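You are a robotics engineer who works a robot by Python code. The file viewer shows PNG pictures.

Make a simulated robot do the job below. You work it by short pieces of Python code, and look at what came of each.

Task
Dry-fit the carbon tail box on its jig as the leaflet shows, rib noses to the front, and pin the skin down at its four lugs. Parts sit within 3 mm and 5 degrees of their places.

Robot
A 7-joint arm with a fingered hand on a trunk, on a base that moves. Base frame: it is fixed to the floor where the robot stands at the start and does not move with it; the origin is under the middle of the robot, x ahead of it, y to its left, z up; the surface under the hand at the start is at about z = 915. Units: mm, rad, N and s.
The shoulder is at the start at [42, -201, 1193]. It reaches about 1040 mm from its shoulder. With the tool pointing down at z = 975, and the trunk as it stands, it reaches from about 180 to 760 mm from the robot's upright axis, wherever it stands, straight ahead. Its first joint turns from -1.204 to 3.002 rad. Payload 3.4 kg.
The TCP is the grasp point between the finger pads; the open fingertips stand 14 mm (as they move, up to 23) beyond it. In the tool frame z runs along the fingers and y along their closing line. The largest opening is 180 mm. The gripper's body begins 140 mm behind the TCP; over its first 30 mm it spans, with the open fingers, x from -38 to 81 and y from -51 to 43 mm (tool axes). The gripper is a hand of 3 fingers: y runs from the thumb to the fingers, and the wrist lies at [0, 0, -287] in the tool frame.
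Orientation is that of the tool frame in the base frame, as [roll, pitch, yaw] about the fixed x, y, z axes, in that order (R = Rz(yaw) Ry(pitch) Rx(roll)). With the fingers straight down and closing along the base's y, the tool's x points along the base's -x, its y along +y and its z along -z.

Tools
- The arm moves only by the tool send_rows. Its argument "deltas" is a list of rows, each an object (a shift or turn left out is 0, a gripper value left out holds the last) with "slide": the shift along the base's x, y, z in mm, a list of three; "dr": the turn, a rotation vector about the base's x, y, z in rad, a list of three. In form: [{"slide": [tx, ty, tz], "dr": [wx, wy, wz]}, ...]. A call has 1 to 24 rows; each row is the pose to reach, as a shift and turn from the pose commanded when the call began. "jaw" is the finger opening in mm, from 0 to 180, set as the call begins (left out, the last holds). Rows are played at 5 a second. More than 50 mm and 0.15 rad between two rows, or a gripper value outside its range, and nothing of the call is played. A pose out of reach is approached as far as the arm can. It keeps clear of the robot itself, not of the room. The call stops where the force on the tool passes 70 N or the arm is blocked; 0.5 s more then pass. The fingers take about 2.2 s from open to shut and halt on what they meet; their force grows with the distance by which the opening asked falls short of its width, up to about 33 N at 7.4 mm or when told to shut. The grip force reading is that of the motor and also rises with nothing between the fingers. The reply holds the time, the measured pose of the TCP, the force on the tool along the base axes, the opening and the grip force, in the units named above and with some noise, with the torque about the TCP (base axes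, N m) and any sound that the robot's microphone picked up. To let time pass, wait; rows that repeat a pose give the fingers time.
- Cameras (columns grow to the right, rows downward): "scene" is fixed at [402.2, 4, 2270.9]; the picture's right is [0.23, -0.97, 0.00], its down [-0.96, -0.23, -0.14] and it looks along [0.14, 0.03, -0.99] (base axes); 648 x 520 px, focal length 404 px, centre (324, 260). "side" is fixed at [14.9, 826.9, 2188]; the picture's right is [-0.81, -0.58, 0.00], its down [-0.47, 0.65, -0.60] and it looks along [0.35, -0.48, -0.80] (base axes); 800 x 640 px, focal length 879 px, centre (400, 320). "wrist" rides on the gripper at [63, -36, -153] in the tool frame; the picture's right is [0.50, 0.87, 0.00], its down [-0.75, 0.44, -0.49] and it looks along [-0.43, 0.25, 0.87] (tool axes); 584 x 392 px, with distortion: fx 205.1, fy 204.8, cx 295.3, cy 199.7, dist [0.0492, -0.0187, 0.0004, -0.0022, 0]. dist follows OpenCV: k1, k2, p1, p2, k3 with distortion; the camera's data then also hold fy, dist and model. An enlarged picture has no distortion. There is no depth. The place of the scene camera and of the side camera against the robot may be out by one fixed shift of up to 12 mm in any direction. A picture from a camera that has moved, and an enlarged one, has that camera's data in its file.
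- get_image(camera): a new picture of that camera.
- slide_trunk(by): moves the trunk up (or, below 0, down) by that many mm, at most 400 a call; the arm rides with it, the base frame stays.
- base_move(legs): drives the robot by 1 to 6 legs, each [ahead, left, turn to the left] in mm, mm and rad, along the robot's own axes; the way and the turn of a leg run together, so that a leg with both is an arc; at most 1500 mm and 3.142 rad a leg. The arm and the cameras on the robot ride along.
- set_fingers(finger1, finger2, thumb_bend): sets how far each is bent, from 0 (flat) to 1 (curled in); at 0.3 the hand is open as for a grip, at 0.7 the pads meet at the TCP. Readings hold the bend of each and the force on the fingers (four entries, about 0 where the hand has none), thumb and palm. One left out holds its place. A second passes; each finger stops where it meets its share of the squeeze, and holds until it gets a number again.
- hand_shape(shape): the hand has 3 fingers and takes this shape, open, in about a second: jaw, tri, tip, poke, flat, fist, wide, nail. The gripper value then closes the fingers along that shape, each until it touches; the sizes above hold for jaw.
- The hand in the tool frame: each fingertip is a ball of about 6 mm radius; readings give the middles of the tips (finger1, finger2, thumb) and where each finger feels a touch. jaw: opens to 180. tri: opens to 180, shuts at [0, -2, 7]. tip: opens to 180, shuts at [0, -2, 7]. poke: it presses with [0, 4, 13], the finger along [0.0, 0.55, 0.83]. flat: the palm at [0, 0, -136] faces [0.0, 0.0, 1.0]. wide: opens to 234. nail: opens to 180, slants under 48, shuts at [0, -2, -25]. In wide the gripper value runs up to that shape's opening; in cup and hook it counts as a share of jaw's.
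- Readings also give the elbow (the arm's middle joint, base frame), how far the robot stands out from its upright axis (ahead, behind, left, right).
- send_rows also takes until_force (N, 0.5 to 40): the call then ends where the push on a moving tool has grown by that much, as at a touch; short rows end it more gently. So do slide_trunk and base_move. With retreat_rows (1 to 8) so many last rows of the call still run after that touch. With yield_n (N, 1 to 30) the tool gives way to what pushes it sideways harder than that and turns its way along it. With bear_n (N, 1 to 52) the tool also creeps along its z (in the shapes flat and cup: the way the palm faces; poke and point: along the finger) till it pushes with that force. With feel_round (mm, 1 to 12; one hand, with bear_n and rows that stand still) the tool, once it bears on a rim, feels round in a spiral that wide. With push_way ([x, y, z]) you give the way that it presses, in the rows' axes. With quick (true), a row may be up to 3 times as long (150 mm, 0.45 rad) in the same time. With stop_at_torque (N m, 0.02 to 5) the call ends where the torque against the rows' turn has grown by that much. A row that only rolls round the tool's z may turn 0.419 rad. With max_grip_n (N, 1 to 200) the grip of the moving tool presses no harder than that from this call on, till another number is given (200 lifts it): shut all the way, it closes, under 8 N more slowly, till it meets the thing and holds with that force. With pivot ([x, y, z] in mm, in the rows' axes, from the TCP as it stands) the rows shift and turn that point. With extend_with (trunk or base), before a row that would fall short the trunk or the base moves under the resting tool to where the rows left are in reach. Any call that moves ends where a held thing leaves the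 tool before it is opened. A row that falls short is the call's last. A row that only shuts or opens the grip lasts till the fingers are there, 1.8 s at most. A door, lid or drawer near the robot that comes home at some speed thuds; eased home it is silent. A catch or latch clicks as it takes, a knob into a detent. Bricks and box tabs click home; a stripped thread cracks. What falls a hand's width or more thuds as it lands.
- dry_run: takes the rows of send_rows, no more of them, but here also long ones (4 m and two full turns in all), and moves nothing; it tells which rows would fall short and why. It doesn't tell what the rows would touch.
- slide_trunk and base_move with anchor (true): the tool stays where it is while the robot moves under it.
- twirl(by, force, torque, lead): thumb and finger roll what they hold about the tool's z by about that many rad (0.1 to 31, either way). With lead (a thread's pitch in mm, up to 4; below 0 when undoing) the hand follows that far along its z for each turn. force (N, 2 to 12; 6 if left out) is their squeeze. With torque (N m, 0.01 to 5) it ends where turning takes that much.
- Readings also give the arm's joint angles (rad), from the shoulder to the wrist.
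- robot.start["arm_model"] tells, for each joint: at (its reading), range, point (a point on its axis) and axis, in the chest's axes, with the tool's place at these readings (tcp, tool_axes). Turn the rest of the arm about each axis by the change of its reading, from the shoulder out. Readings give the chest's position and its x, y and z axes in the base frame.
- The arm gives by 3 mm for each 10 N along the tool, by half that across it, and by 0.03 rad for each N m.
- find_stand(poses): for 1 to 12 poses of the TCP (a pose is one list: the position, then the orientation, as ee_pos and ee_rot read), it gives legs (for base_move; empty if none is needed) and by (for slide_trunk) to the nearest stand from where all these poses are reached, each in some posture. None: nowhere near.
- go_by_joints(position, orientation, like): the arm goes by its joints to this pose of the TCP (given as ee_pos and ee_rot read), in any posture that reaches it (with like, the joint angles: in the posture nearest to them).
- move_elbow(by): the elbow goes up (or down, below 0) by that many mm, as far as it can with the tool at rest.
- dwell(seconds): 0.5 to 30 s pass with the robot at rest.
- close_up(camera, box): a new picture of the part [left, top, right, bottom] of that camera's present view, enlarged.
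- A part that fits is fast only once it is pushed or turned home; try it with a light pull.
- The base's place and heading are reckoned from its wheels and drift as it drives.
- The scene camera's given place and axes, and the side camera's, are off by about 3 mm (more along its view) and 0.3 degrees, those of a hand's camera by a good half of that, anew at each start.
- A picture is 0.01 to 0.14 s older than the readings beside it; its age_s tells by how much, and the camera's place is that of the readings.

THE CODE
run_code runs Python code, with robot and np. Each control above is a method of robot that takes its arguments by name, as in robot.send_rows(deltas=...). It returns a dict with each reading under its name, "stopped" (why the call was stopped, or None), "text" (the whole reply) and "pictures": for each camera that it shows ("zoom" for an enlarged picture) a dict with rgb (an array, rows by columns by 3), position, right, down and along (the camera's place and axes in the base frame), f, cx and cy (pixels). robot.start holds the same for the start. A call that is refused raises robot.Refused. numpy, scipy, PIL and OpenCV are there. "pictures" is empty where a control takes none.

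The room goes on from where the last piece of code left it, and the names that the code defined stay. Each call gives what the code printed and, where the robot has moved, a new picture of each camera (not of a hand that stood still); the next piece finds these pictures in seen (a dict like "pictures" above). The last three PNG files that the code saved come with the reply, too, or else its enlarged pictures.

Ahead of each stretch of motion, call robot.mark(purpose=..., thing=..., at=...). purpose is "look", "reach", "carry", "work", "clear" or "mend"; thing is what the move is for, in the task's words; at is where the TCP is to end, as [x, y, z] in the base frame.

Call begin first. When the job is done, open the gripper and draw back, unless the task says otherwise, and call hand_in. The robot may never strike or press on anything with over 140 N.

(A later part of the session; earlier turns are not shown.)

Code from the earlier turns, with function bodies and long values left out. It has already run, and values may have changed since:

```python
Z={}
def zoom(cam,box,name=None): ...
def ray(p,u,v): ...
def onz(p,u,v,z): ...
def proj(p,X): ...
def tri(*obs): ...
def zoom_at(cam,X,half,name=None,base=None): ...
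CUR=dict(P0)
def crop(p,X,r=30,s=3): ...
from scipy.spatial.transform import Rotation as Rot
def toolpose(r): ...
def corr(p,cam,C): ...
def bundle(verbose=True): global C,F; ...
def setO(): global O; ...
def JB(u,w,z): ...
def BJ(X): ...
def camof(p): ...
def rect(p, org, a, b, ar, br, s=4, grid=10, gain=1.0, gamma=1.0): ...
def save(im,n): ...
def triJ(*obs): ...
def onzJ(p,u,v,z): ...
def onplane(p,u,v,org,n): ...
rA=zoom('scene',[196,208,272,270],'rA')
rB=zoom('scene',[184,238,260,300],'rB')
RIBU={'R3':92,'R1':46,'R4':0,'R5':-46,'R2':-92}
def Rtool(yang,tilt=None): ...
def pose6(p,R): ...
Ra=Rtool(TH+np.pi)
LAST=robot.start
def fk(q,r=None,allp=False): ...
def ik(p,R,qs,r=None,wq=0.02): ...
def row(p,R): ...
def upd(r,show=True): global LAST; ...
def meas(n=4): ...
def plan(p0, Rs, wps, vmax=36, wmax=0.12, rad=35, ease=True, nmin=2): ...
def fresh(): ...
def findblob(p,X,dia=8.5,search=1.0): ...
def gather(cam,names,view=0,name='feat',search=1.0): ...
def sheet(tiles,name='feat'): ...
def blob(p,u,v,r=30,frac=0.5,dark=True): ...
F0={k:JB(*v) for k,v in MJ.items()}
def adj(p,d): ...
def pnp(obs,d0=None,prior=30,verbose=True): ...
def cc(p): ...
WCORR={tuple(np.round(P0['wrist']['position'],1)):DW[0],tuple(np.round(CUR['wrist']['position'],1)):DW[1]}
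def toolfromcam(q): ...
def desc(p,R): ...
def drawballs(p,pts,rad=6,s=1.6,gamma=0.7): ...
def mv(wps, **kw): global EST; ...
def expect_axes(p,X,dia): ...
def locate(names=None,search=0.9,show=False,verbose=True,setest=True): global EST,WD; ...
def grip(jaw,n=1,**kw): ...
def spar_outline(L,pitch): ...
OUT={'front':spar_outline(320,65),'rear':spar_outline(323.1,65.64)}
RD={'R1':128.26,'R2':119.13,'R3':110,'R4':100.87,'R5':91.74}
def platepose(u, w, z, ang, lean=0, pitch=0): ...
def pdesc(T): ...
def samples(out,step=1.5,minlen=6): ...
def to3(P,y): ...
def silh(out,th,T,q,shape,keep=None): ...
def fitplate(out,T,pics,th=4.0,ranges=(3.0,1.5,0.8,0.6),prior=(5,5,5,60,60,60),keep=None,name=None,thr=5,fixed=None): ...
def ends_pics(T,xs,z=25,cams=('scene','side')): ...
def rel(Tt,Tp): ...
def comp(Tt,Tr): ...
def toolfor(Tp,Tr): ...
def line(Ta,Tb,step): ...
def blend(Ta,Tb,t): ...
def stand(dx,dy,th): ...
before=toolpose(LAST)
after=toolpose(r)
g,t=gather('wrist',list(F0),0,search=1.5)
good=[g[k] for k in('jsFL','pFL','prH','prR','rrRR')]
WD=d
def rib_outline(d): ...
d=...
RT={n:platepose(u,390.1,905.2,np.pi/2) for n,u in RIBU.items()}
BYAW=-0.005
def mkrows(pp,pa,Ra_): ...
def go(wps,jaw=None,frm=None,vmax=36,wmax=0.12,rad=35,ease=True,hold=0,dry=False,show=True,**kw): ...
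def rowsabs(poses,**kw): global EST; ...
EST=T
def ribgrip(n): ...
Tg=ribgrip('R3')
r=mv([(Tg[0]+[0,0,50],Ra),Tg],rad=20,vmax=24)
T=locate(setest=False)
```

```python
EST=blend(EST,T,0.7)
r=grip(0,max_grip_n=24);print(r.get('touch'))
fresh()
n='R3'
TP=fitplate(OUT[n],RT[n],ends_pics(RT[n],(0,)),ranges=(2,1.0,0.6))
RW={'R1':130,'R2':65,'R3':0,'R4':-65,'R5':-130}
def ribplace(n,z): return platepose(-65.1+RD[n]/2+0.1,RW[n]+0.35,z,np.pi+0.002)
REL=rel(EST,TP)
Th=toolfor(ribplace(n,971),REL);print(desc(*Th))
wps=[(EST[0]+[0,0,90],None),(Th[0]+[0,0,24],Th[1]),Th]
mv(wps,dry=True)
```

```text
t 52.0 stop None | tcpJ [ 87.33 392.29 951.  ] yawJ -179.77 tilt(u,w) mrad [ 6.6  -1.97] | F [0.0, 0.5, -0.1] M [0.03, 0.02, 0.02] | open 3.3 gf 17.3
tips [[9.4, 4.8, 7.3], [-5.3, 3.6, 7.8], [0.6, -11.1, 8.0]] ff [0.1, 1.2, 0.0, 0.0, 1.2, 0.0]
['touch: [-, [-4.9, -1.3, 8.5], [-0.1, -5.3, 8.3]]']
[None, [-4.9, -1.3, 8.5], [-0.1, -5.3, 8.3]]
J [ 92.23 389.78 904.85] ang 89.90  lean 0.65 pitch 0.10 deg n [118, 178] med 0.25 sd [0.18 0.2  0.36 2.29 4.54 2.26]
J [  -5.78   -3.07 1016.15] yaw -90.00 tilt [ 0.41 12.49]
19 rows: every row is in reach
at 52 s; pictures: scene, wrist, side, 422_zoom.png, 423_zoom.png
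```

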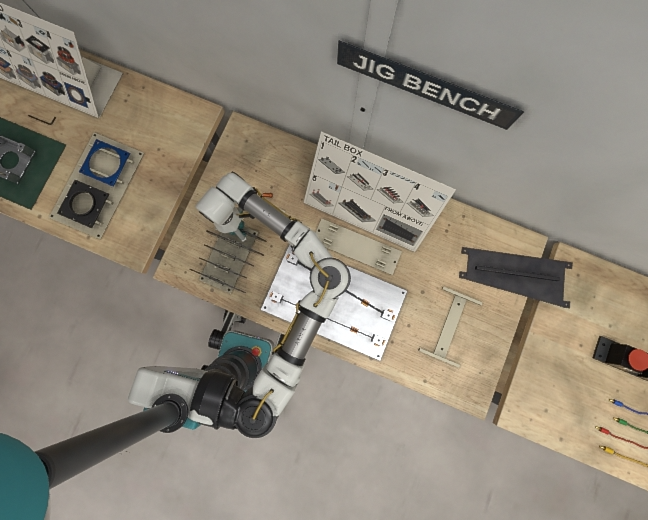

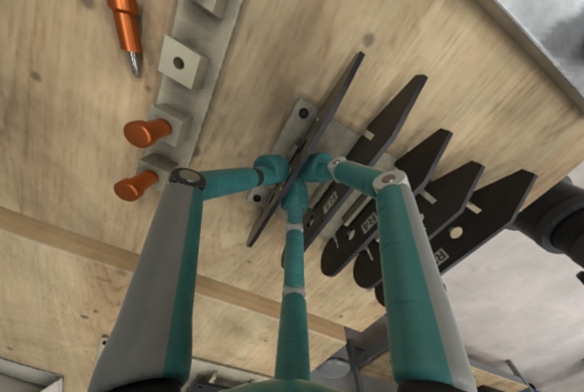

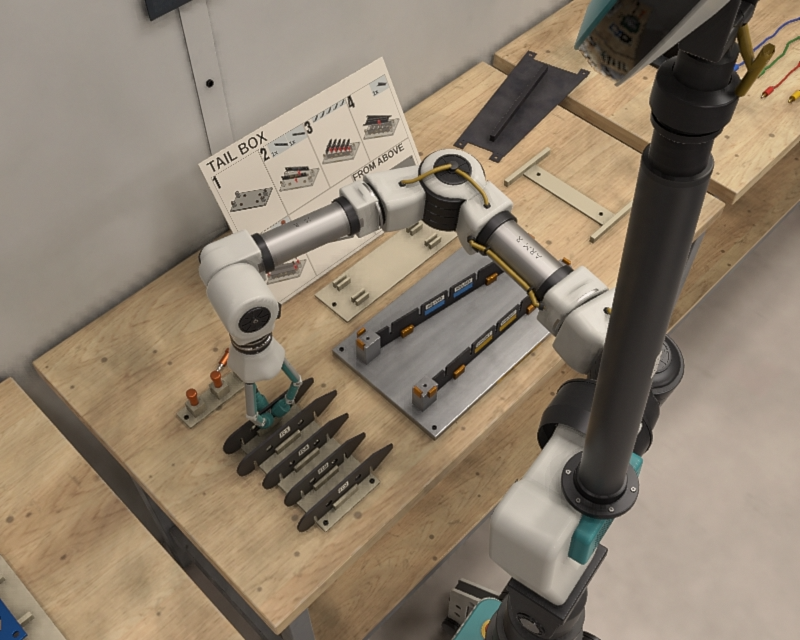

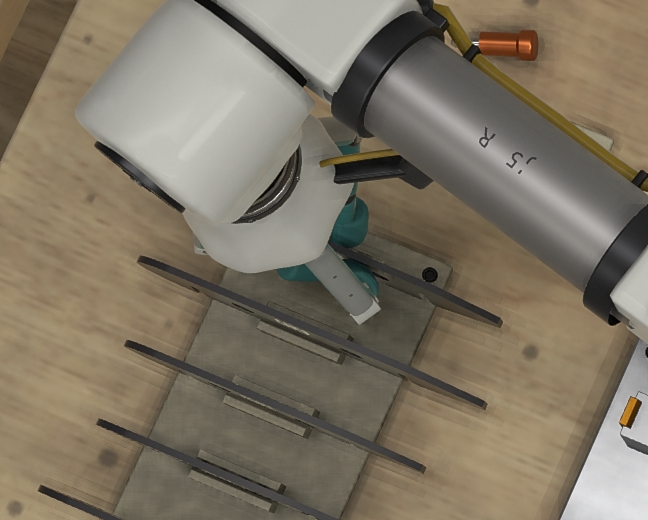

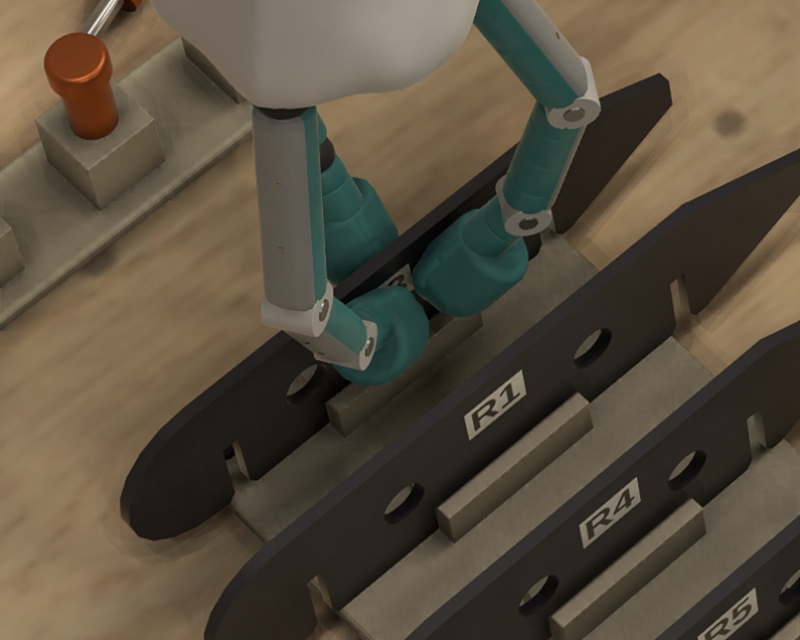

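```python
r=grip(0,n=2,max_grip_n=200);print(r.get('touch'))
fresh()
TP=fitplate(OUT[n],RT[n],ends_pics(RT[n],(0,)),ranges=(2,1.0,0.6))
zoom('wrist',[235,125,355,225],'r2');
```

```text
t 52.5 stop None | tcpJ [ 87.24 392.17 950.6 ] yawJ -179.77 tilt(u,w) mrad [ 6.6  -1.97] | F [-0.2, 1.1, 0.5] M [0.01, 0.0, 0.01] | open 5.8 gf 32.7
tips [[3.8, 4.3, 5.0], [-3.0, 4.5, 5.9], [0.1, -6.1, 5.5]] ff [0.0, 0.1, 0.0, 0.1, 32.2, 0.0]
['touch: [-, -, [0.3, -2.7, 4.5]]']
[None, None, [0.3, -2.7, 4.5]]
J [ 92.47 388.87 906.33] ang 90.48  lean -3.09 pitch 1.18 deg n [107, 178] med 0.27 sd [0.23 0.23 0.41 2.13 5.17 2.37]
at 53 s; pictures: scene, wrist, side, r2.png
```

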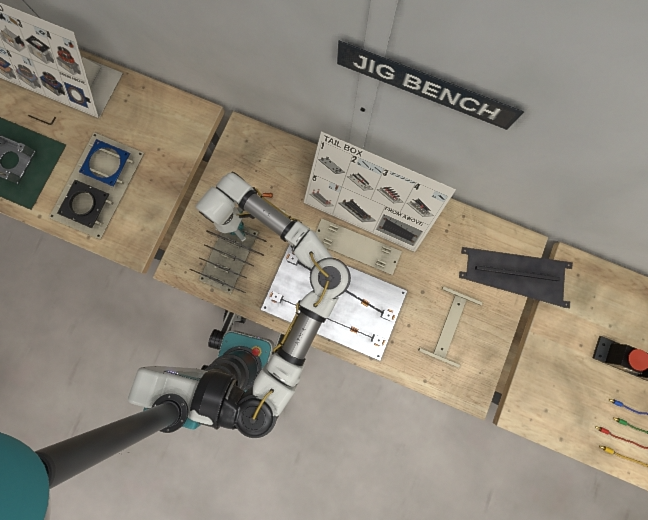

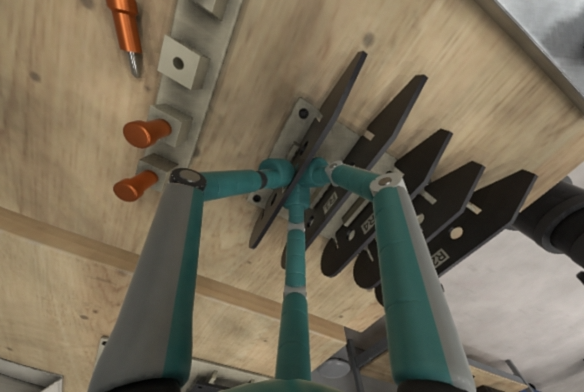

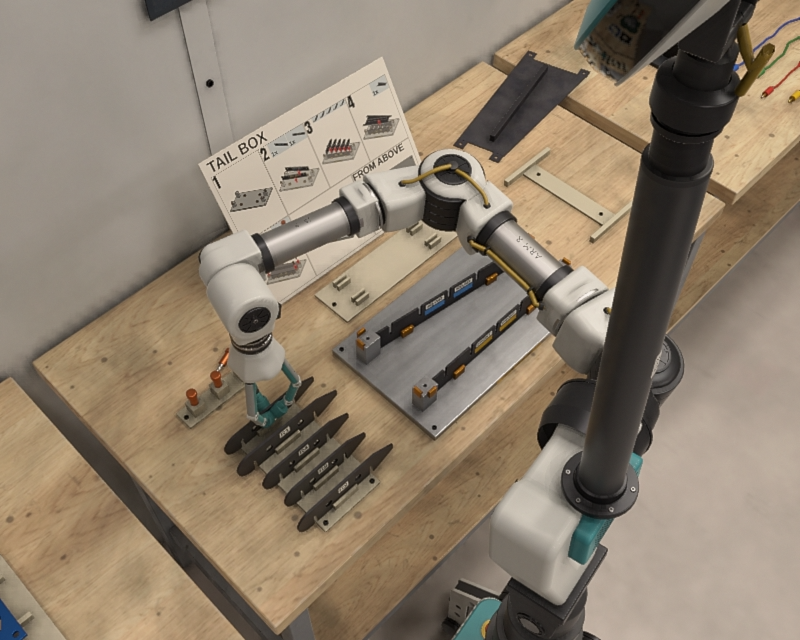

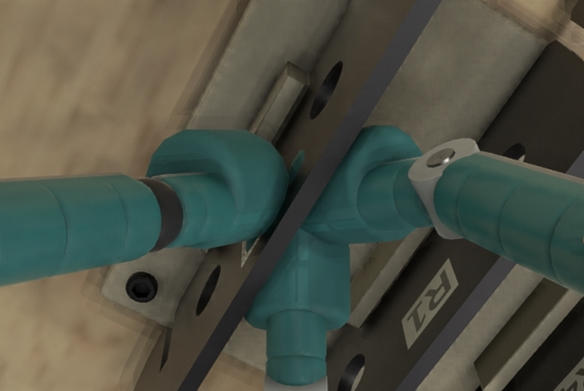

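```python
REL=rel(EST,TP)
Th=toolfor(ribplace(n,972),REL);print(desc(*Th))
robot.mark(purpose='carry',thing='rib '+n,at=[float(v) for v in Th[0]-[0,0,58]])
r=mv([(EST[0]+[0,0,92],None),(Th[0]+[0,0,24],Th[1]),Th],rad=28,vmax=34)
print(r['finger forces'],r['joint angles'])
fresh()
TP=comp(EST,REL);print('expect',pdesc(TP))
TP=fitplate(OUT[n],TP,ends_pics(TP,(-45,45)),ranges=(7,3,1.5,0.8,0.6),prior=(8,8,8,120,120,120),name='r1')
```

```text
J [  -5.9    -0.49 1015.74] yaw -90.59 tilt [-18.33 -52.79]
t 57.5 stop None | tcpJ [  -3.29    9.17 1017.2 ] yawJ -89.92 tilt(u,w) mrad [-20.96 -50.58] | F [-0.6, 1.0, -0.3] M [0.0, -0.04, -0.01] | open 5.8 gf 33.2
[0.0, 0.0, 0.0, 0.0, 32.3, 0.1] [1.773, 1.344, -1.403, 2.087, -1.415, 1.869, -0.658]
expect J [-10.     0.35 972.  ] ang -179.89  lean 0.00 pitch 0.00 deg
J [-10.61   2.27 973.39] ang -177.82  lean -0.80 pitch -0.29 deg n [93, 91, 214, 204] med 0.18 sd [0.09 0.09 0.15 1.4  2.11 1.26]
at 58 s; pictures: scene, wrist, side, r1.png
```

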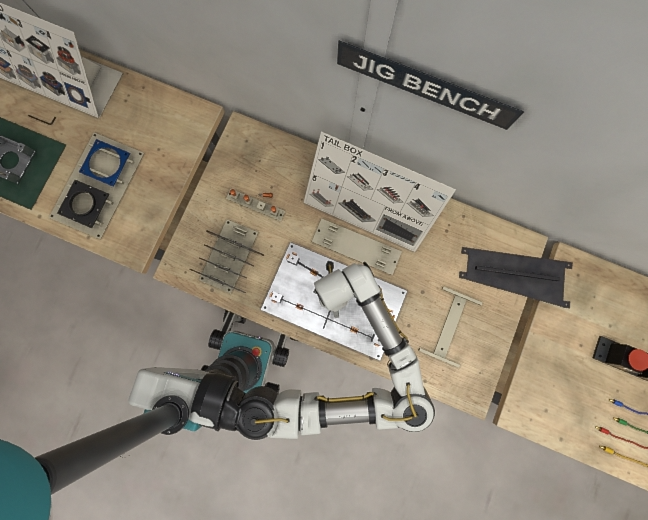

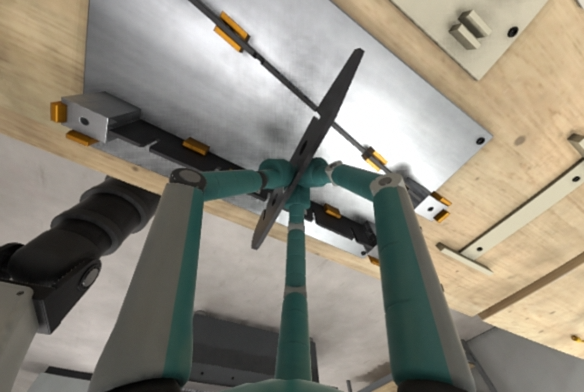

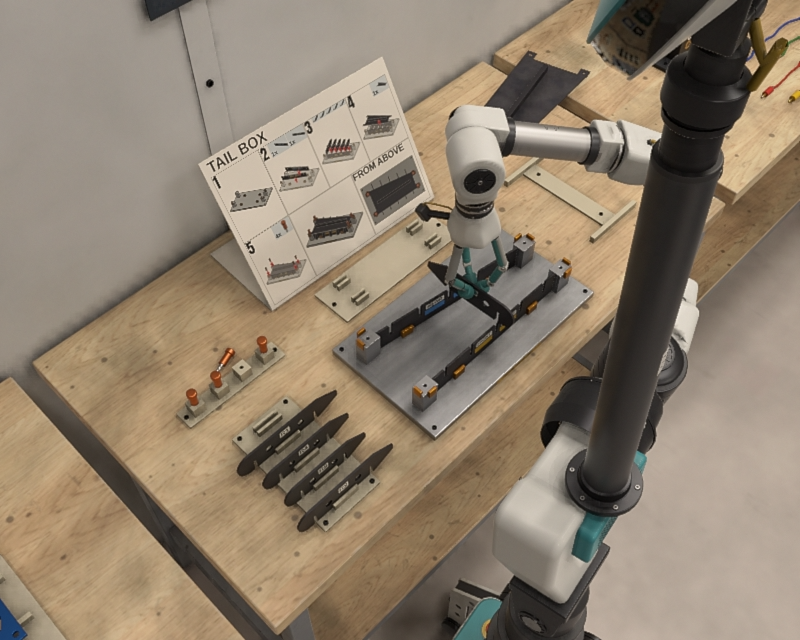

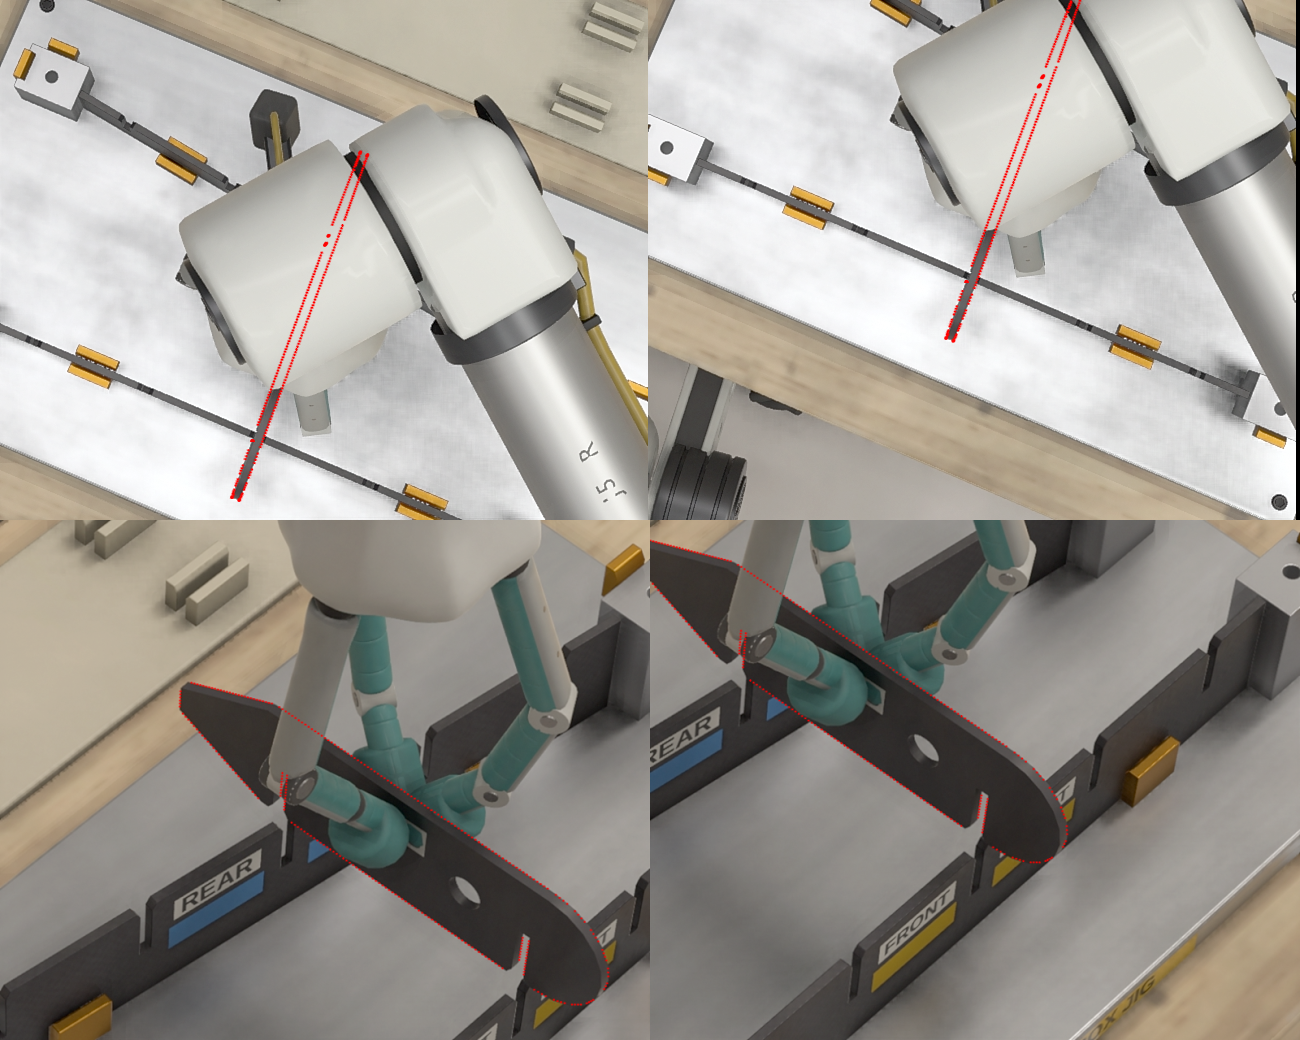

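```python
def ribfit(name='r1',rg=(4,2,1.0,0.6)):
    global TP
    fresh();TP=comp(EST,REL);print('expect',pdesc(TP))
    TP=fitplate(OUT[n],TP,ends_pics(TP,(-45,45)),ranges=rg,prior=(8,8,8,120,120,120),name=name)
REL=rel(EST,TP)
T1=toolfor(ribplace(n,967),REL);T2=toolfor(ribplace(n,943),REL)
r=rowsabs(line(EST,T1,3.5)+line(T1,T2,4.8),until_force=4)
ribfit()
```

```text
t 59.4 stop None | tcpJ [ -3.6   7.3 984.9] yawJ -92.09 tilt(u,w) mrad [-20.49 -66.82] | F [0.0, 0.3, -0.3] M [0.03, 0.02, 0.05] | open 5.7 gf 33.2
expect J [-10.     0.35 943.  ] ang -179.89  lean 0.00 pitch 0.00 deg
J [ -9.98   0.16 942.58] ang -179.84  lean -0.02 pitch -0.02 deg n [133, 114, 186, 180] med 0.29 sd [0.13 0.11 0.18 1.54 2.28 1.35]
at 59 s; pictures: scene, wrist, side, r1.png
```

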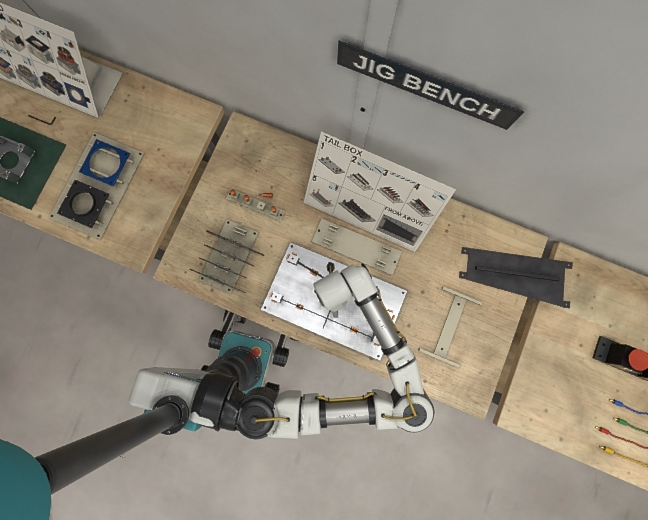

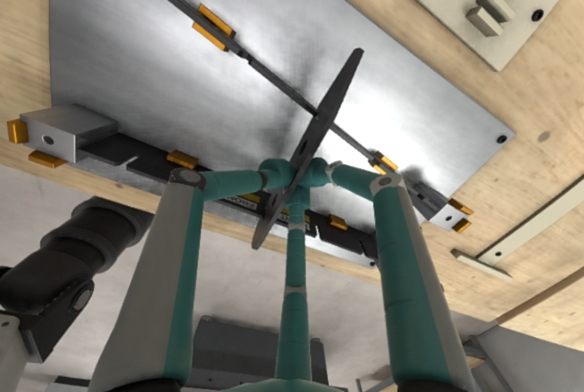

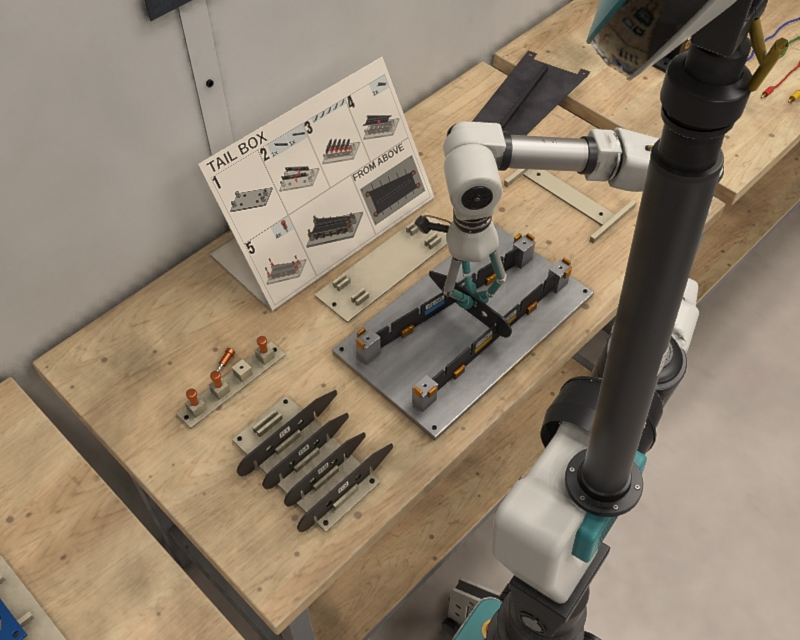

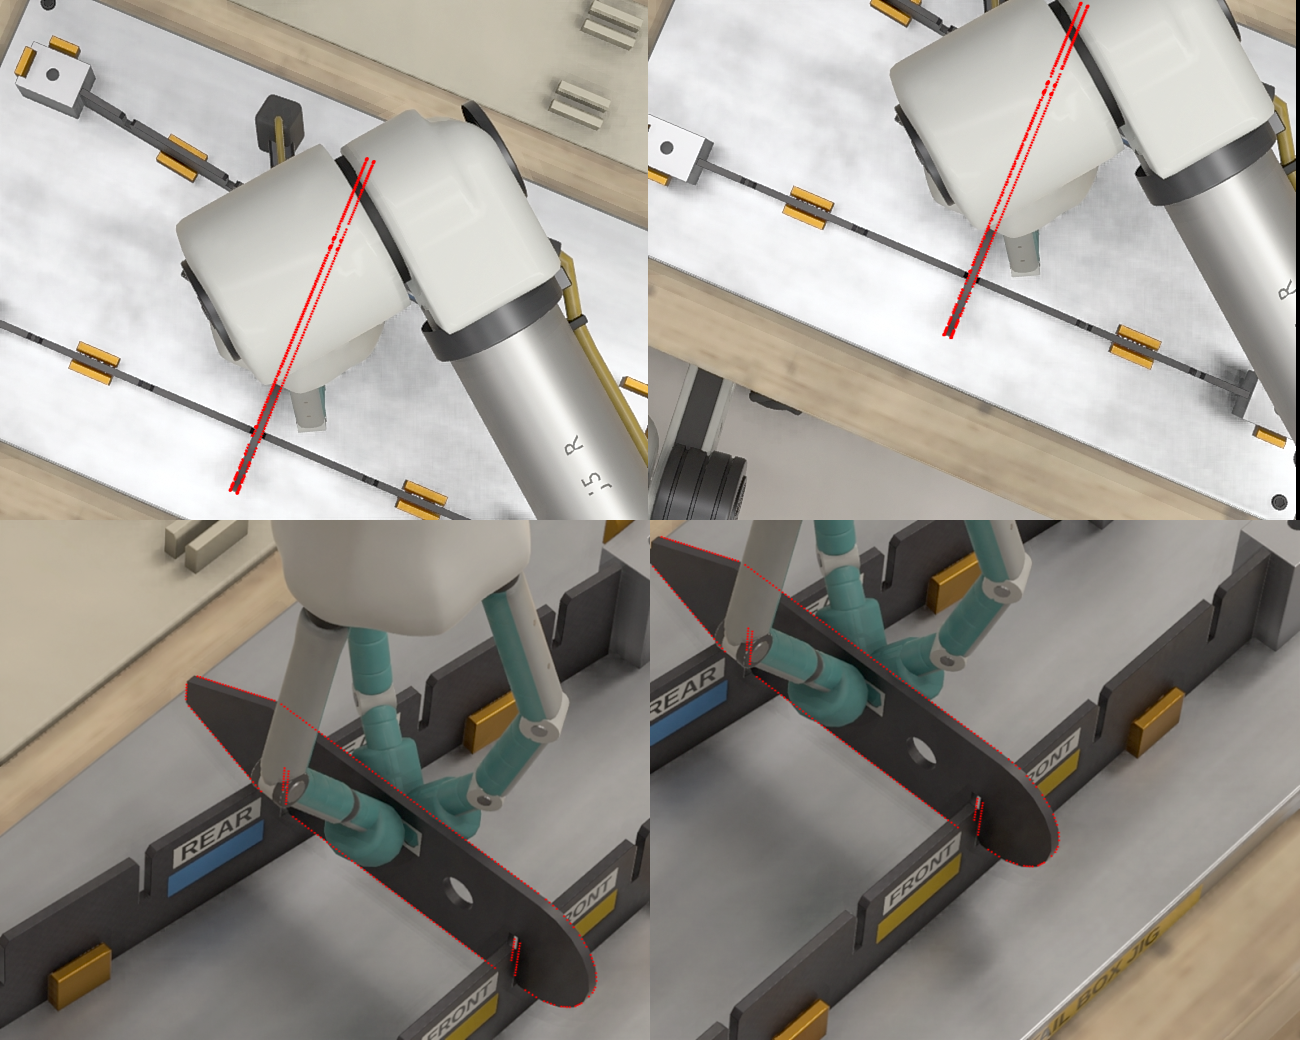

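```python
T2=toolfor(ribplace(n,912.3),REL)
r=rowsabs(line(EST,T2,4.5),until_force=8)
ribfit()
```

```text
t 61.3 stop None | tcpJ [ -4.1    6.61 958.3 ] yawJ -92.04 tilt(u,w) mrad [-19.39 -65.88] | F [-0.3, -0.2, 4.3] M [0.01, 0.01, 0.03] | open 5.8 gf 33.2
expect J [-10.     0.35 912.3 ] ang -179.89  lean 0.00 pitch 0.00 deg
J [ -9.71   0.58 914.55] ang -179.80  lean 0.06 pitch 0.05 deg n [140, 138, 158, 157] med 0.34 sd [0.14 0.11 0.19 1.67 2.56 1.43]
at 61 s; pictures: scene, wrist, side, r1.png
```

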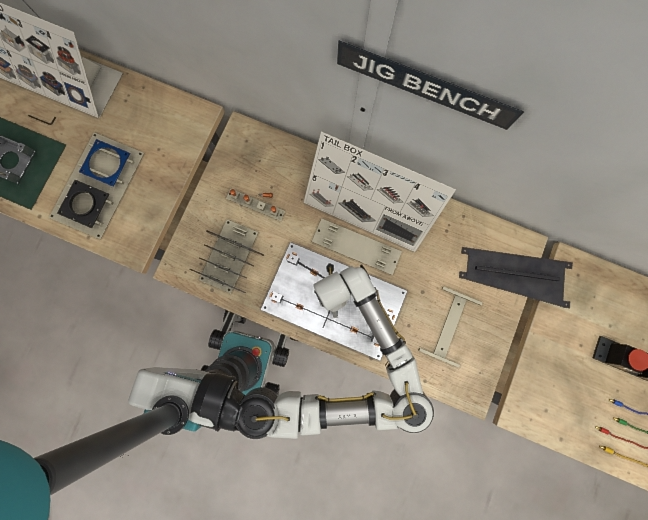

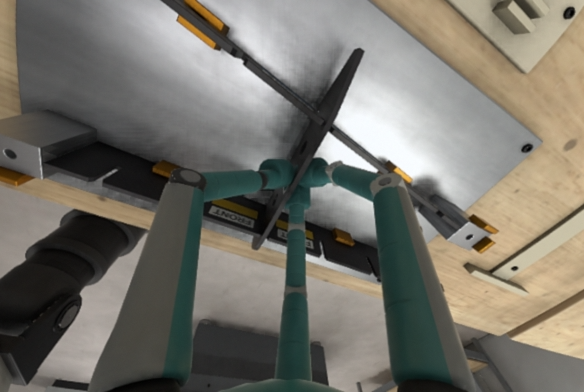

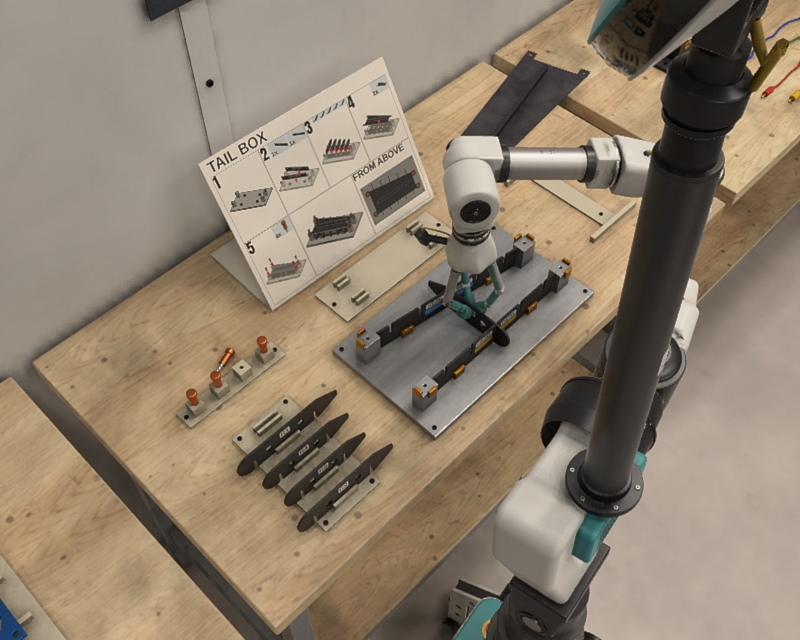

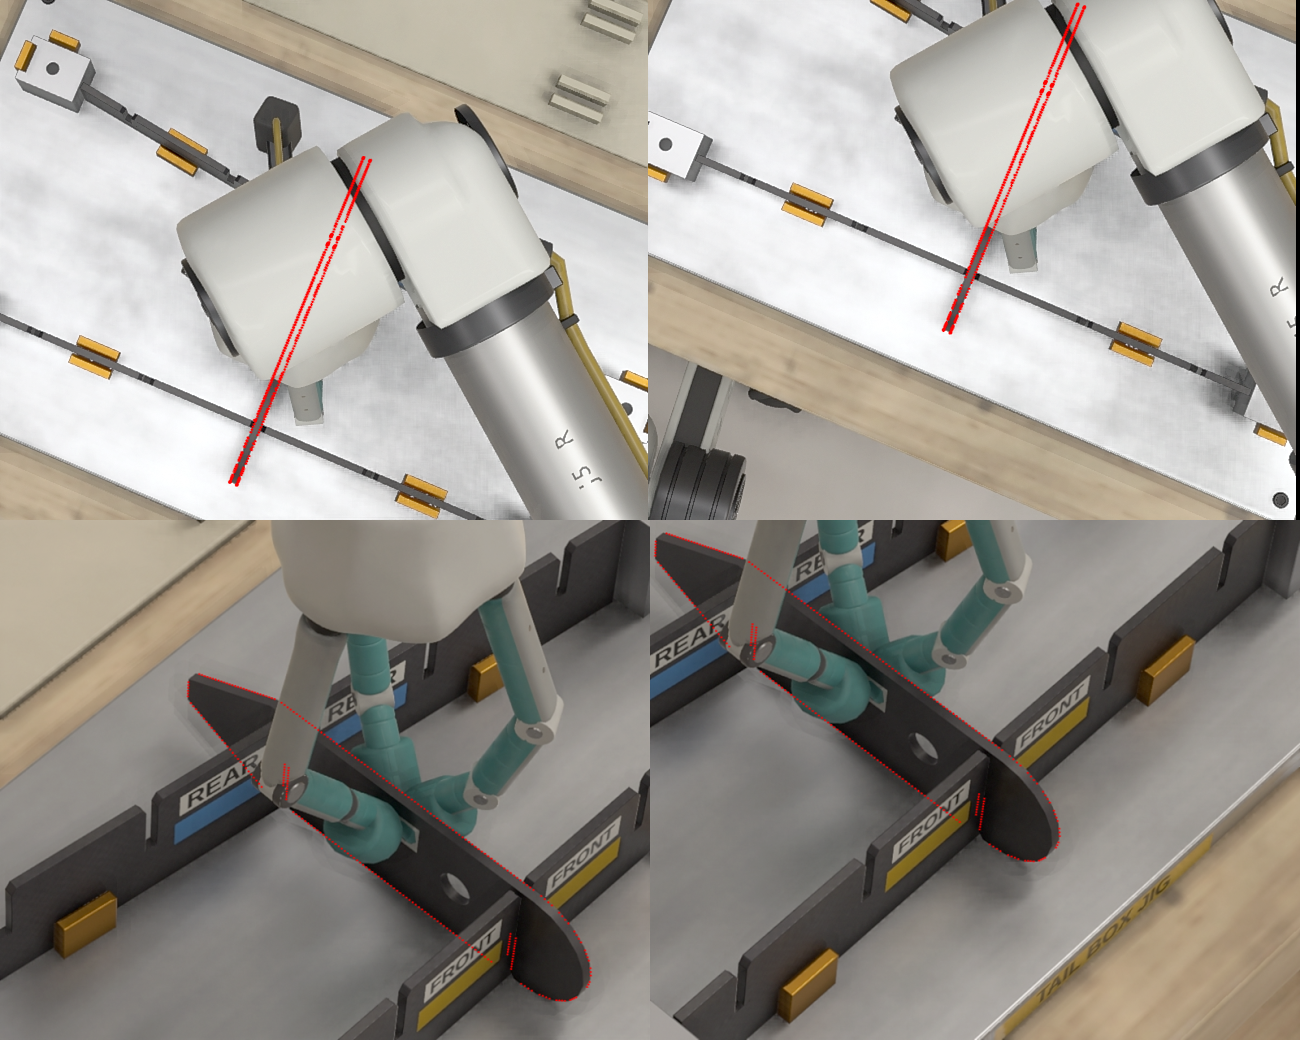

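```python
def next_rib(nn,op=24):
    global n
    robot.mark(purpose='clear',thing='rib '+n,at=[float(v) for v in EST[0]+[0,0,60]])
    grip(op)
    n=nn;Tg=ribgrip(n)
    robot.mark(purpose='reach',thing='rib '+n,at=[float(v) for v in Tg[0]])
    up=EST[0].copy();up[2]=1025
    r=mv([(up,None),(Tg[0]+[0,0,70],Ra),Tg],rad=28,vmax=38,wmax=0.13,jaw=24 if op!=24 else None)
    return locate(setest=False)
T=next_rib('R1')
zoom('wrist',[215,110,375,240],'r2');
```

```text
t 63.6 stop None | tcpJ [ -4.32   6.07 958.  ] yawJ -92.03 tilt(u,w) mrad [-21.39 -65.8 ] | F [-0.7, 0.0, -0.1] M [0.0, 0.0, 0.01] | open 23.6 gf 0.0
tips [[15.0, 8.9, 7.0], [-15.3, 8.9, 7.1], [0.3, -18.2, 7.1]] ff [0.0, 0.1, 0.0, 0.0, 0.0, 0.0]
[]
t 68.4 stop None | tcpJ [ 44.44 395.21 950.1 ] yawJ -179.19 tilt(u,w) mrad [-3.59 -0.05] | F [0.7, 0.7, -0.4] M [-0.01, -0.07, 0.01] | open 23.5 gf 0.1
locate: too few marks ['prH', 'rrRR']
at 68 s; pictures: scene, wrist, side, r2.png
```

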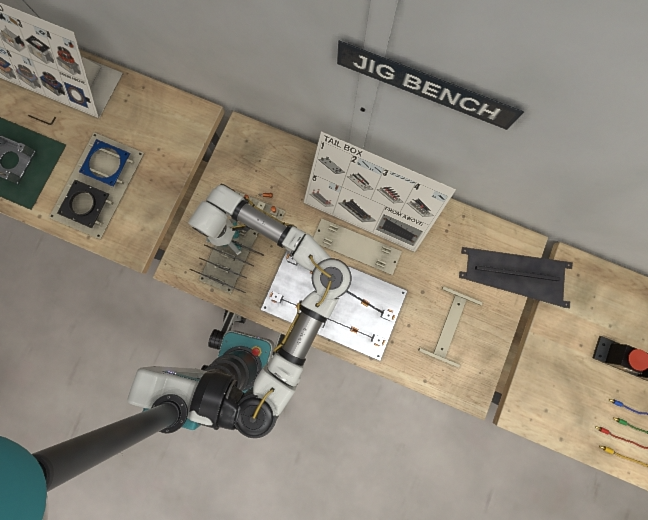

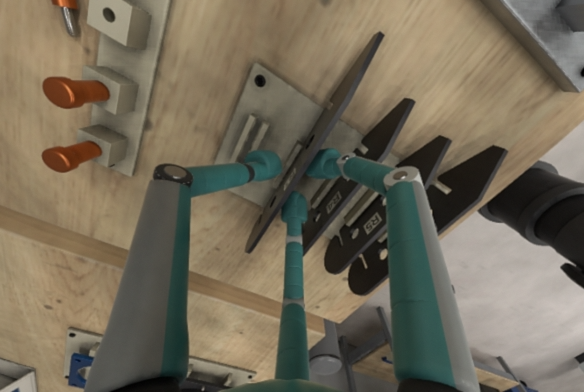

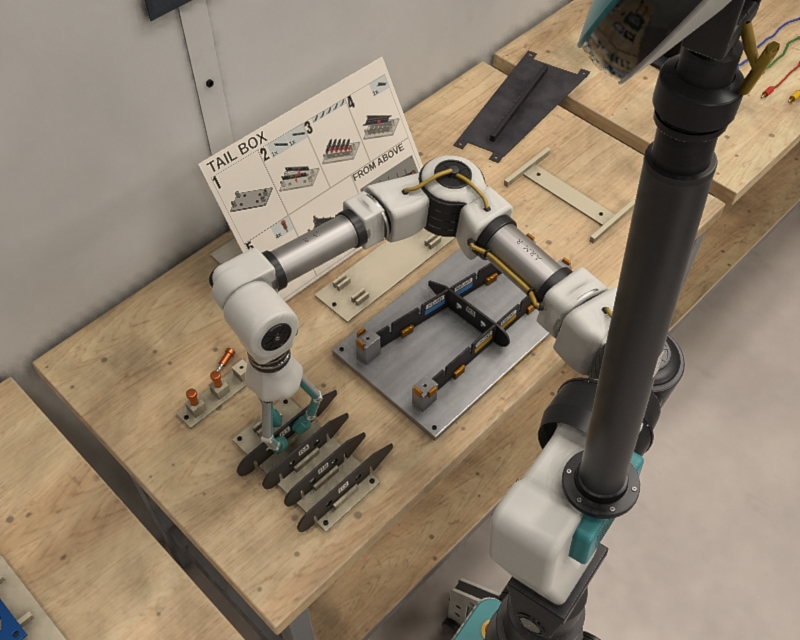

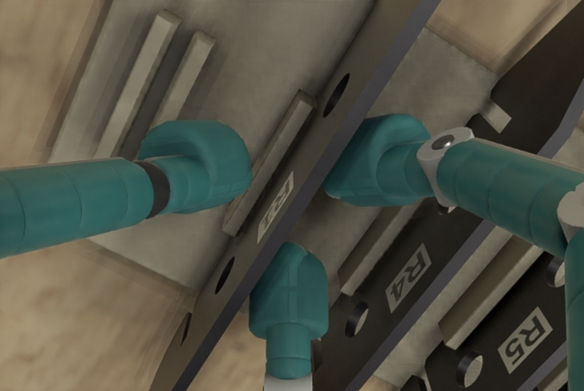

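```python
def locate(names=None,search=0.9,show=False,verbose=True,setest=False,nmin=2,prior=(2,2,1.5,2,2,2.)):
    global WD,EST
    CUR['wrist']=robot.get_image(camera='wrist')['pictures']['wrist']
    key=tuple(np.round(CUR['wrist']['position'],1))
    g,t=gather('wrist',names or list(F0),0,search=search)
    good=[];prior=np.array(prior)
    for k,o in g.items():
        hole=k[0]=='p' and k not in('prL','prR');dia=7.0 if hole else 8.5
        b=findblob(o[1],F0[k],dia,search);ea,eb=expect_axes(o[1],F0[k],dia);A,B=b[2]*b[6],b[3]*b[6]
        ok=(0.8<A/ea<1.12 and 0.85<B/eb<1.12) if hole else (0.9<A/ea<1.9 and 0.9<B/eb<1.25 and A<1.15*eb)
        if ok: o[5]=max(0.7,b[6]/28);good.append(o)
    if show: sheet(t)
    while len(good)>=nmin:
        d=pnp(good,WD,prior=prior,verbose=False)
        e=[np.linalg.norm(proj(adj(o[1],d),F0[o[2]])[0]-o[3:5])/o[5] for o in good]
        if max(e)<2.2: break
        good.pop(int(np.argmax(e)))
    if len(good)<nmin: print('locate: too few marks',[o[2] for o in good]);return None
    d=pnp(good,WD,prior=prior,verbose=verbose)
    WCORR[key]=d;WD=0.5*(WD+d)
    T=toolfromcam(cc(CUR['wrist']))
    print('est  ',desc(*EST));print('read ',desc(*toolpose(LAST)));print('pnp  ',desc(*T))
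    if setest: EST=T
    return T
T=locate()
```

```text
d [-2.38 -6.68 -0.13  0.4   1.51 -6.12] sd [0.5  0.43 0.62 1.96 1.97 1.76] 
  res {'prH': (0.0, 0.0), 'rrRR': (0.2, 0.1)}
est   J [ 43.7 386.4 949.5] yaw -180.00 tilt [0. 0.]
read  J [ 44.44 395.21 950.1 ] yaw -179.19 tilt [-3.59 -0.05]
pnp   J [ 45.23 387.42 948.88] yaw -179.53 tilt [-4.19 -2.27]
at 68 s; pictures: 478_zoom.png, 479_zoom.png, 480_zoom.png
```

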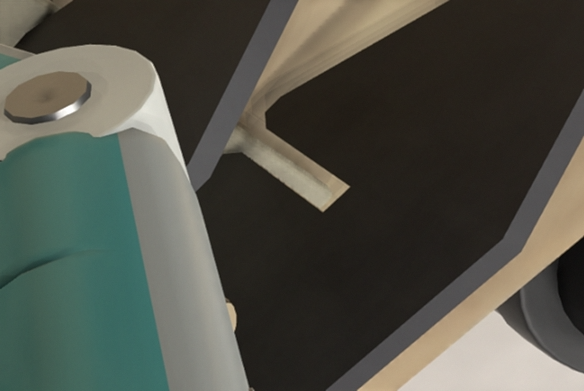

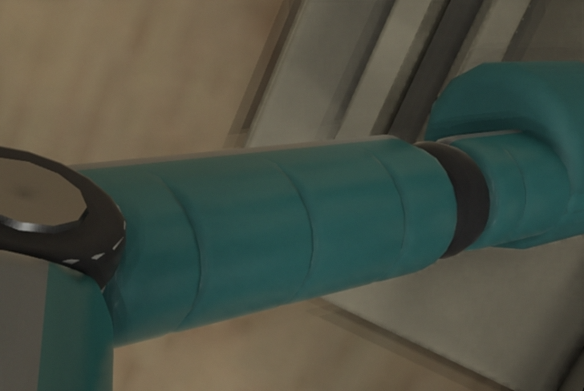

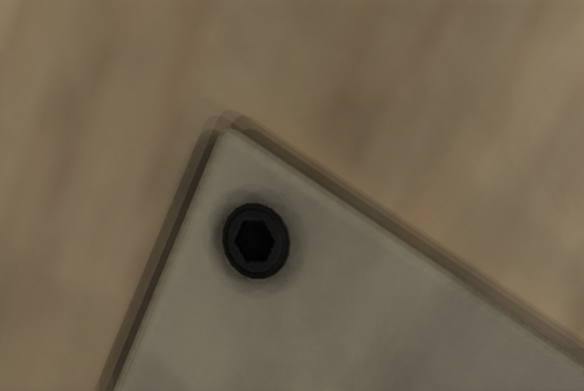

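```python
def pick_and_hover():
    global TP,REL
    r=grip(0,n=2,max_grip_n=200)
    fresh()
    TP=fitplate(OUT[n],RT[n],ends_pics(RT[n],(0,)),ranges=(2,1.0,0.6))
    if not(3<r['opening']<9 and r['gripper_force']>25): print('grip looks wrong');return
    REL=rel(EST,TP)
    Th=toolfor(ribplace(n,973),REL);print(desc(*Th))
    robot.mark(purpose='carry',thing='rib '+n,at=[float(v) for v in Th[0]-[0,0,59]])
    r=mv([(EST[0]+[0,0,92],None),(Th[0]+[0,0,24],Th[1]),Th],rad=28,vmax=36,wmax=0.125)
    print(r['finger forces'],r['joint angles'])
    ribfit(rg=(7,3,1.5,0.8,0.6))
pick_and_hover()
```

```text
t 69.9 stop None | tcpJ [ 43.9  395.42 949.8 ] yawJ -179.14 tilt(u,w) mrad [-4.61  0.93] | F [-0.8, 0.6, -0.1] M [0.01, 0.01, 0.04] | open 4.7 gf 33.3
tips [[1.7, 4.3, 5.7], [-5.4, 4.6, 6.0], [0.3, -4.5, 5.0]] ff [0.1, 0.0, 0.0, 0.1, 32.3, 0.1]
['touch: [-, -, [-0.2, -3.1, 5.3]]']
J [ 46.26 390.95 906.33] ang 88.89  lean -0.65 pitch 0.25 deg n [121, 222] med 0.24 sd [0.17 0.19 0.36 1.82 3.76 1.74]
J [   3.92  128.38 1016.18] yaw -88.77 tilt [ -4.34 -11.35]
t 74.5 stop stopped in row 18: the held thing left the tool; the commanded pose is now the measured one | tcpJ [   3.2   136.15 1015.8 ] yawJ -88.43 tilt(u,w) mrad [-7.74 -9.81] | F [-0.4, -0.4, -0.4] M [0.01, 0.05, -0.05] | open 0.0 gf 33.6
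['heard: thud']
[0.0, 0.0, 0.0, 0.1, 0.0, 0.0] [1.684, 1.016, -1.328, 2.072, -1.41, 1.82, -0.37]
expect J [ -1.87 129.4  972.35] ang 179.59  lean -0.35 pitch -0.14 deg
J [-10.1  131.06 980.23] ang 179.08  lean 2.57 pitch 0.10 deg n [5, 4, 16, 21] med 1.21 sd [ 0.56  0.45  0.98 12.25  8.61  3.31]
at 75 s; pictures: scene, wrist, side, r1.png
```

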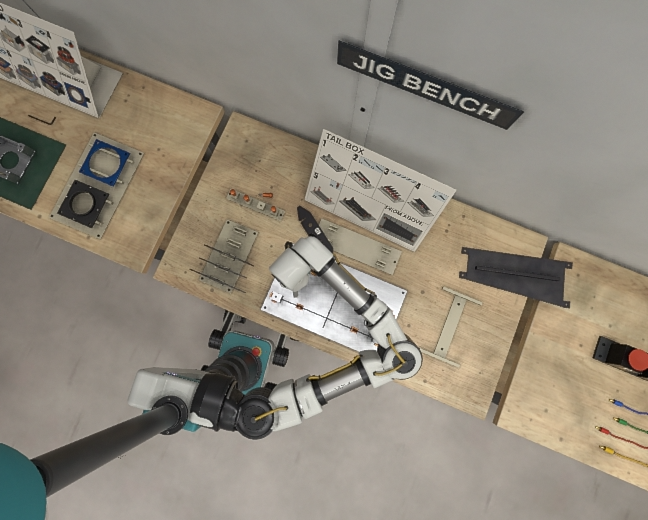

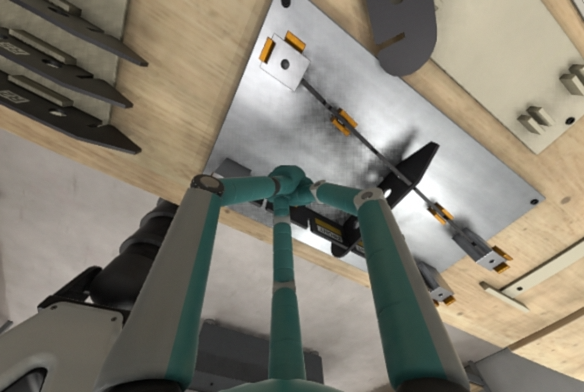

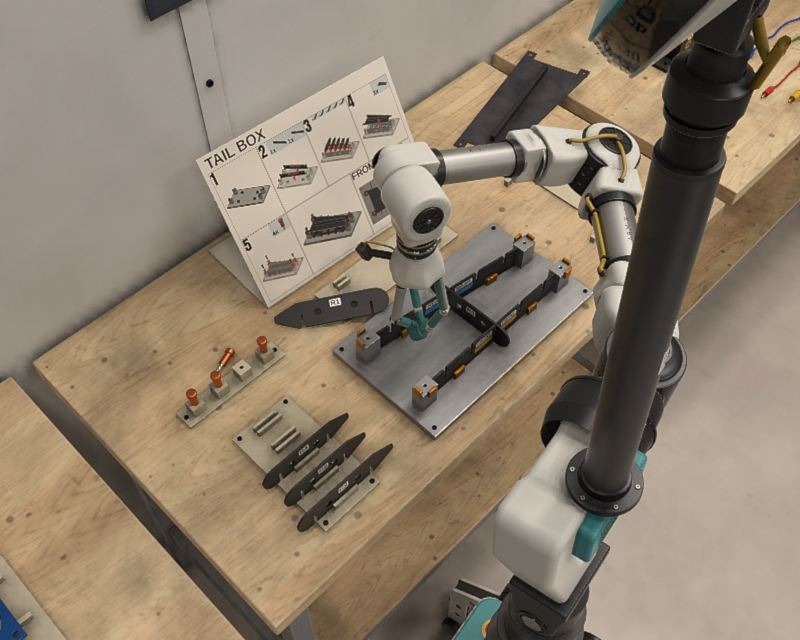

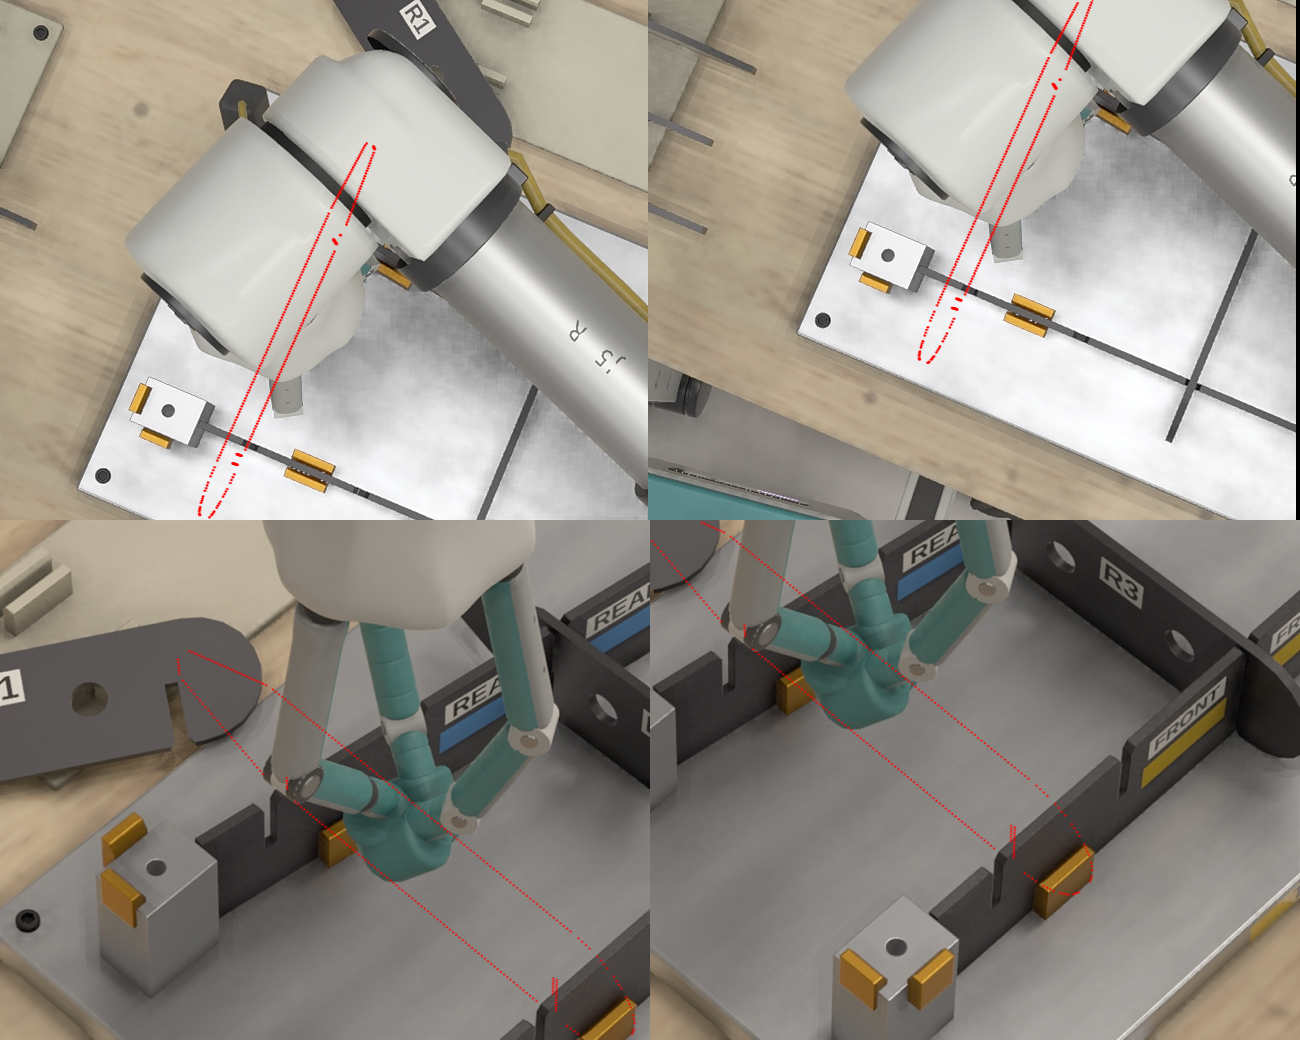

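```python
print(LAST['text'])
fresh()
f1=zoom('side',[265,255,400,363],'f1');f2=zoom('scene',[285,198,353,253],'f2');f3=zoom('wrist',[235,135,355,235],'f3')
```

```text
time: 74.5
ee_pos: [491.0, 120.5, 1015.8]
ee_rot: [3.132, 0.008, -0.13]
contact_force: [-0.4, -0.4, -0.4]
moment: [0.01, 0.05, -0.05]
opening: 0.0
gripper_force: 33.6
shape: jaw
bend: [0.75, 0.73, 0.7]
finger forces: [0.0, 0.0, 0.0, 0.1, 0.0, 0.0]
fingertips: [[-16.3, 1.9, 2.3], [-0.9, -12.0, 5.0], [0.1, 6.2, 5.0]]
joint angles: [1.684, 1.016, -1.328, 2.072, -1.41, 1.82, -0.37]
elbow: [356.6, -189.0, 1219.0]
joints allow a turn about the tool's z of: [3.316, -2.618]
trunk travel left (down, up): [-308.0, 235.0]
robot x, y, heading: [87.1, 323.9, -0.011]
stands out: [514.0, 268.0, 254.0, 593.0]
chest position: [114.9, 318.0, 1200.1]
chest axes: [[0.9976, -0.0061, -0.0684], [0.0064, 1.0, 0.0047], [0.0684, -0.0051, 0.9976]]
heard: thud
stopped in row 18: the held thing left the tool; the commanded pose is now the measured one
at 79 s; pictures: f1.png, f2.png, f3.png
```

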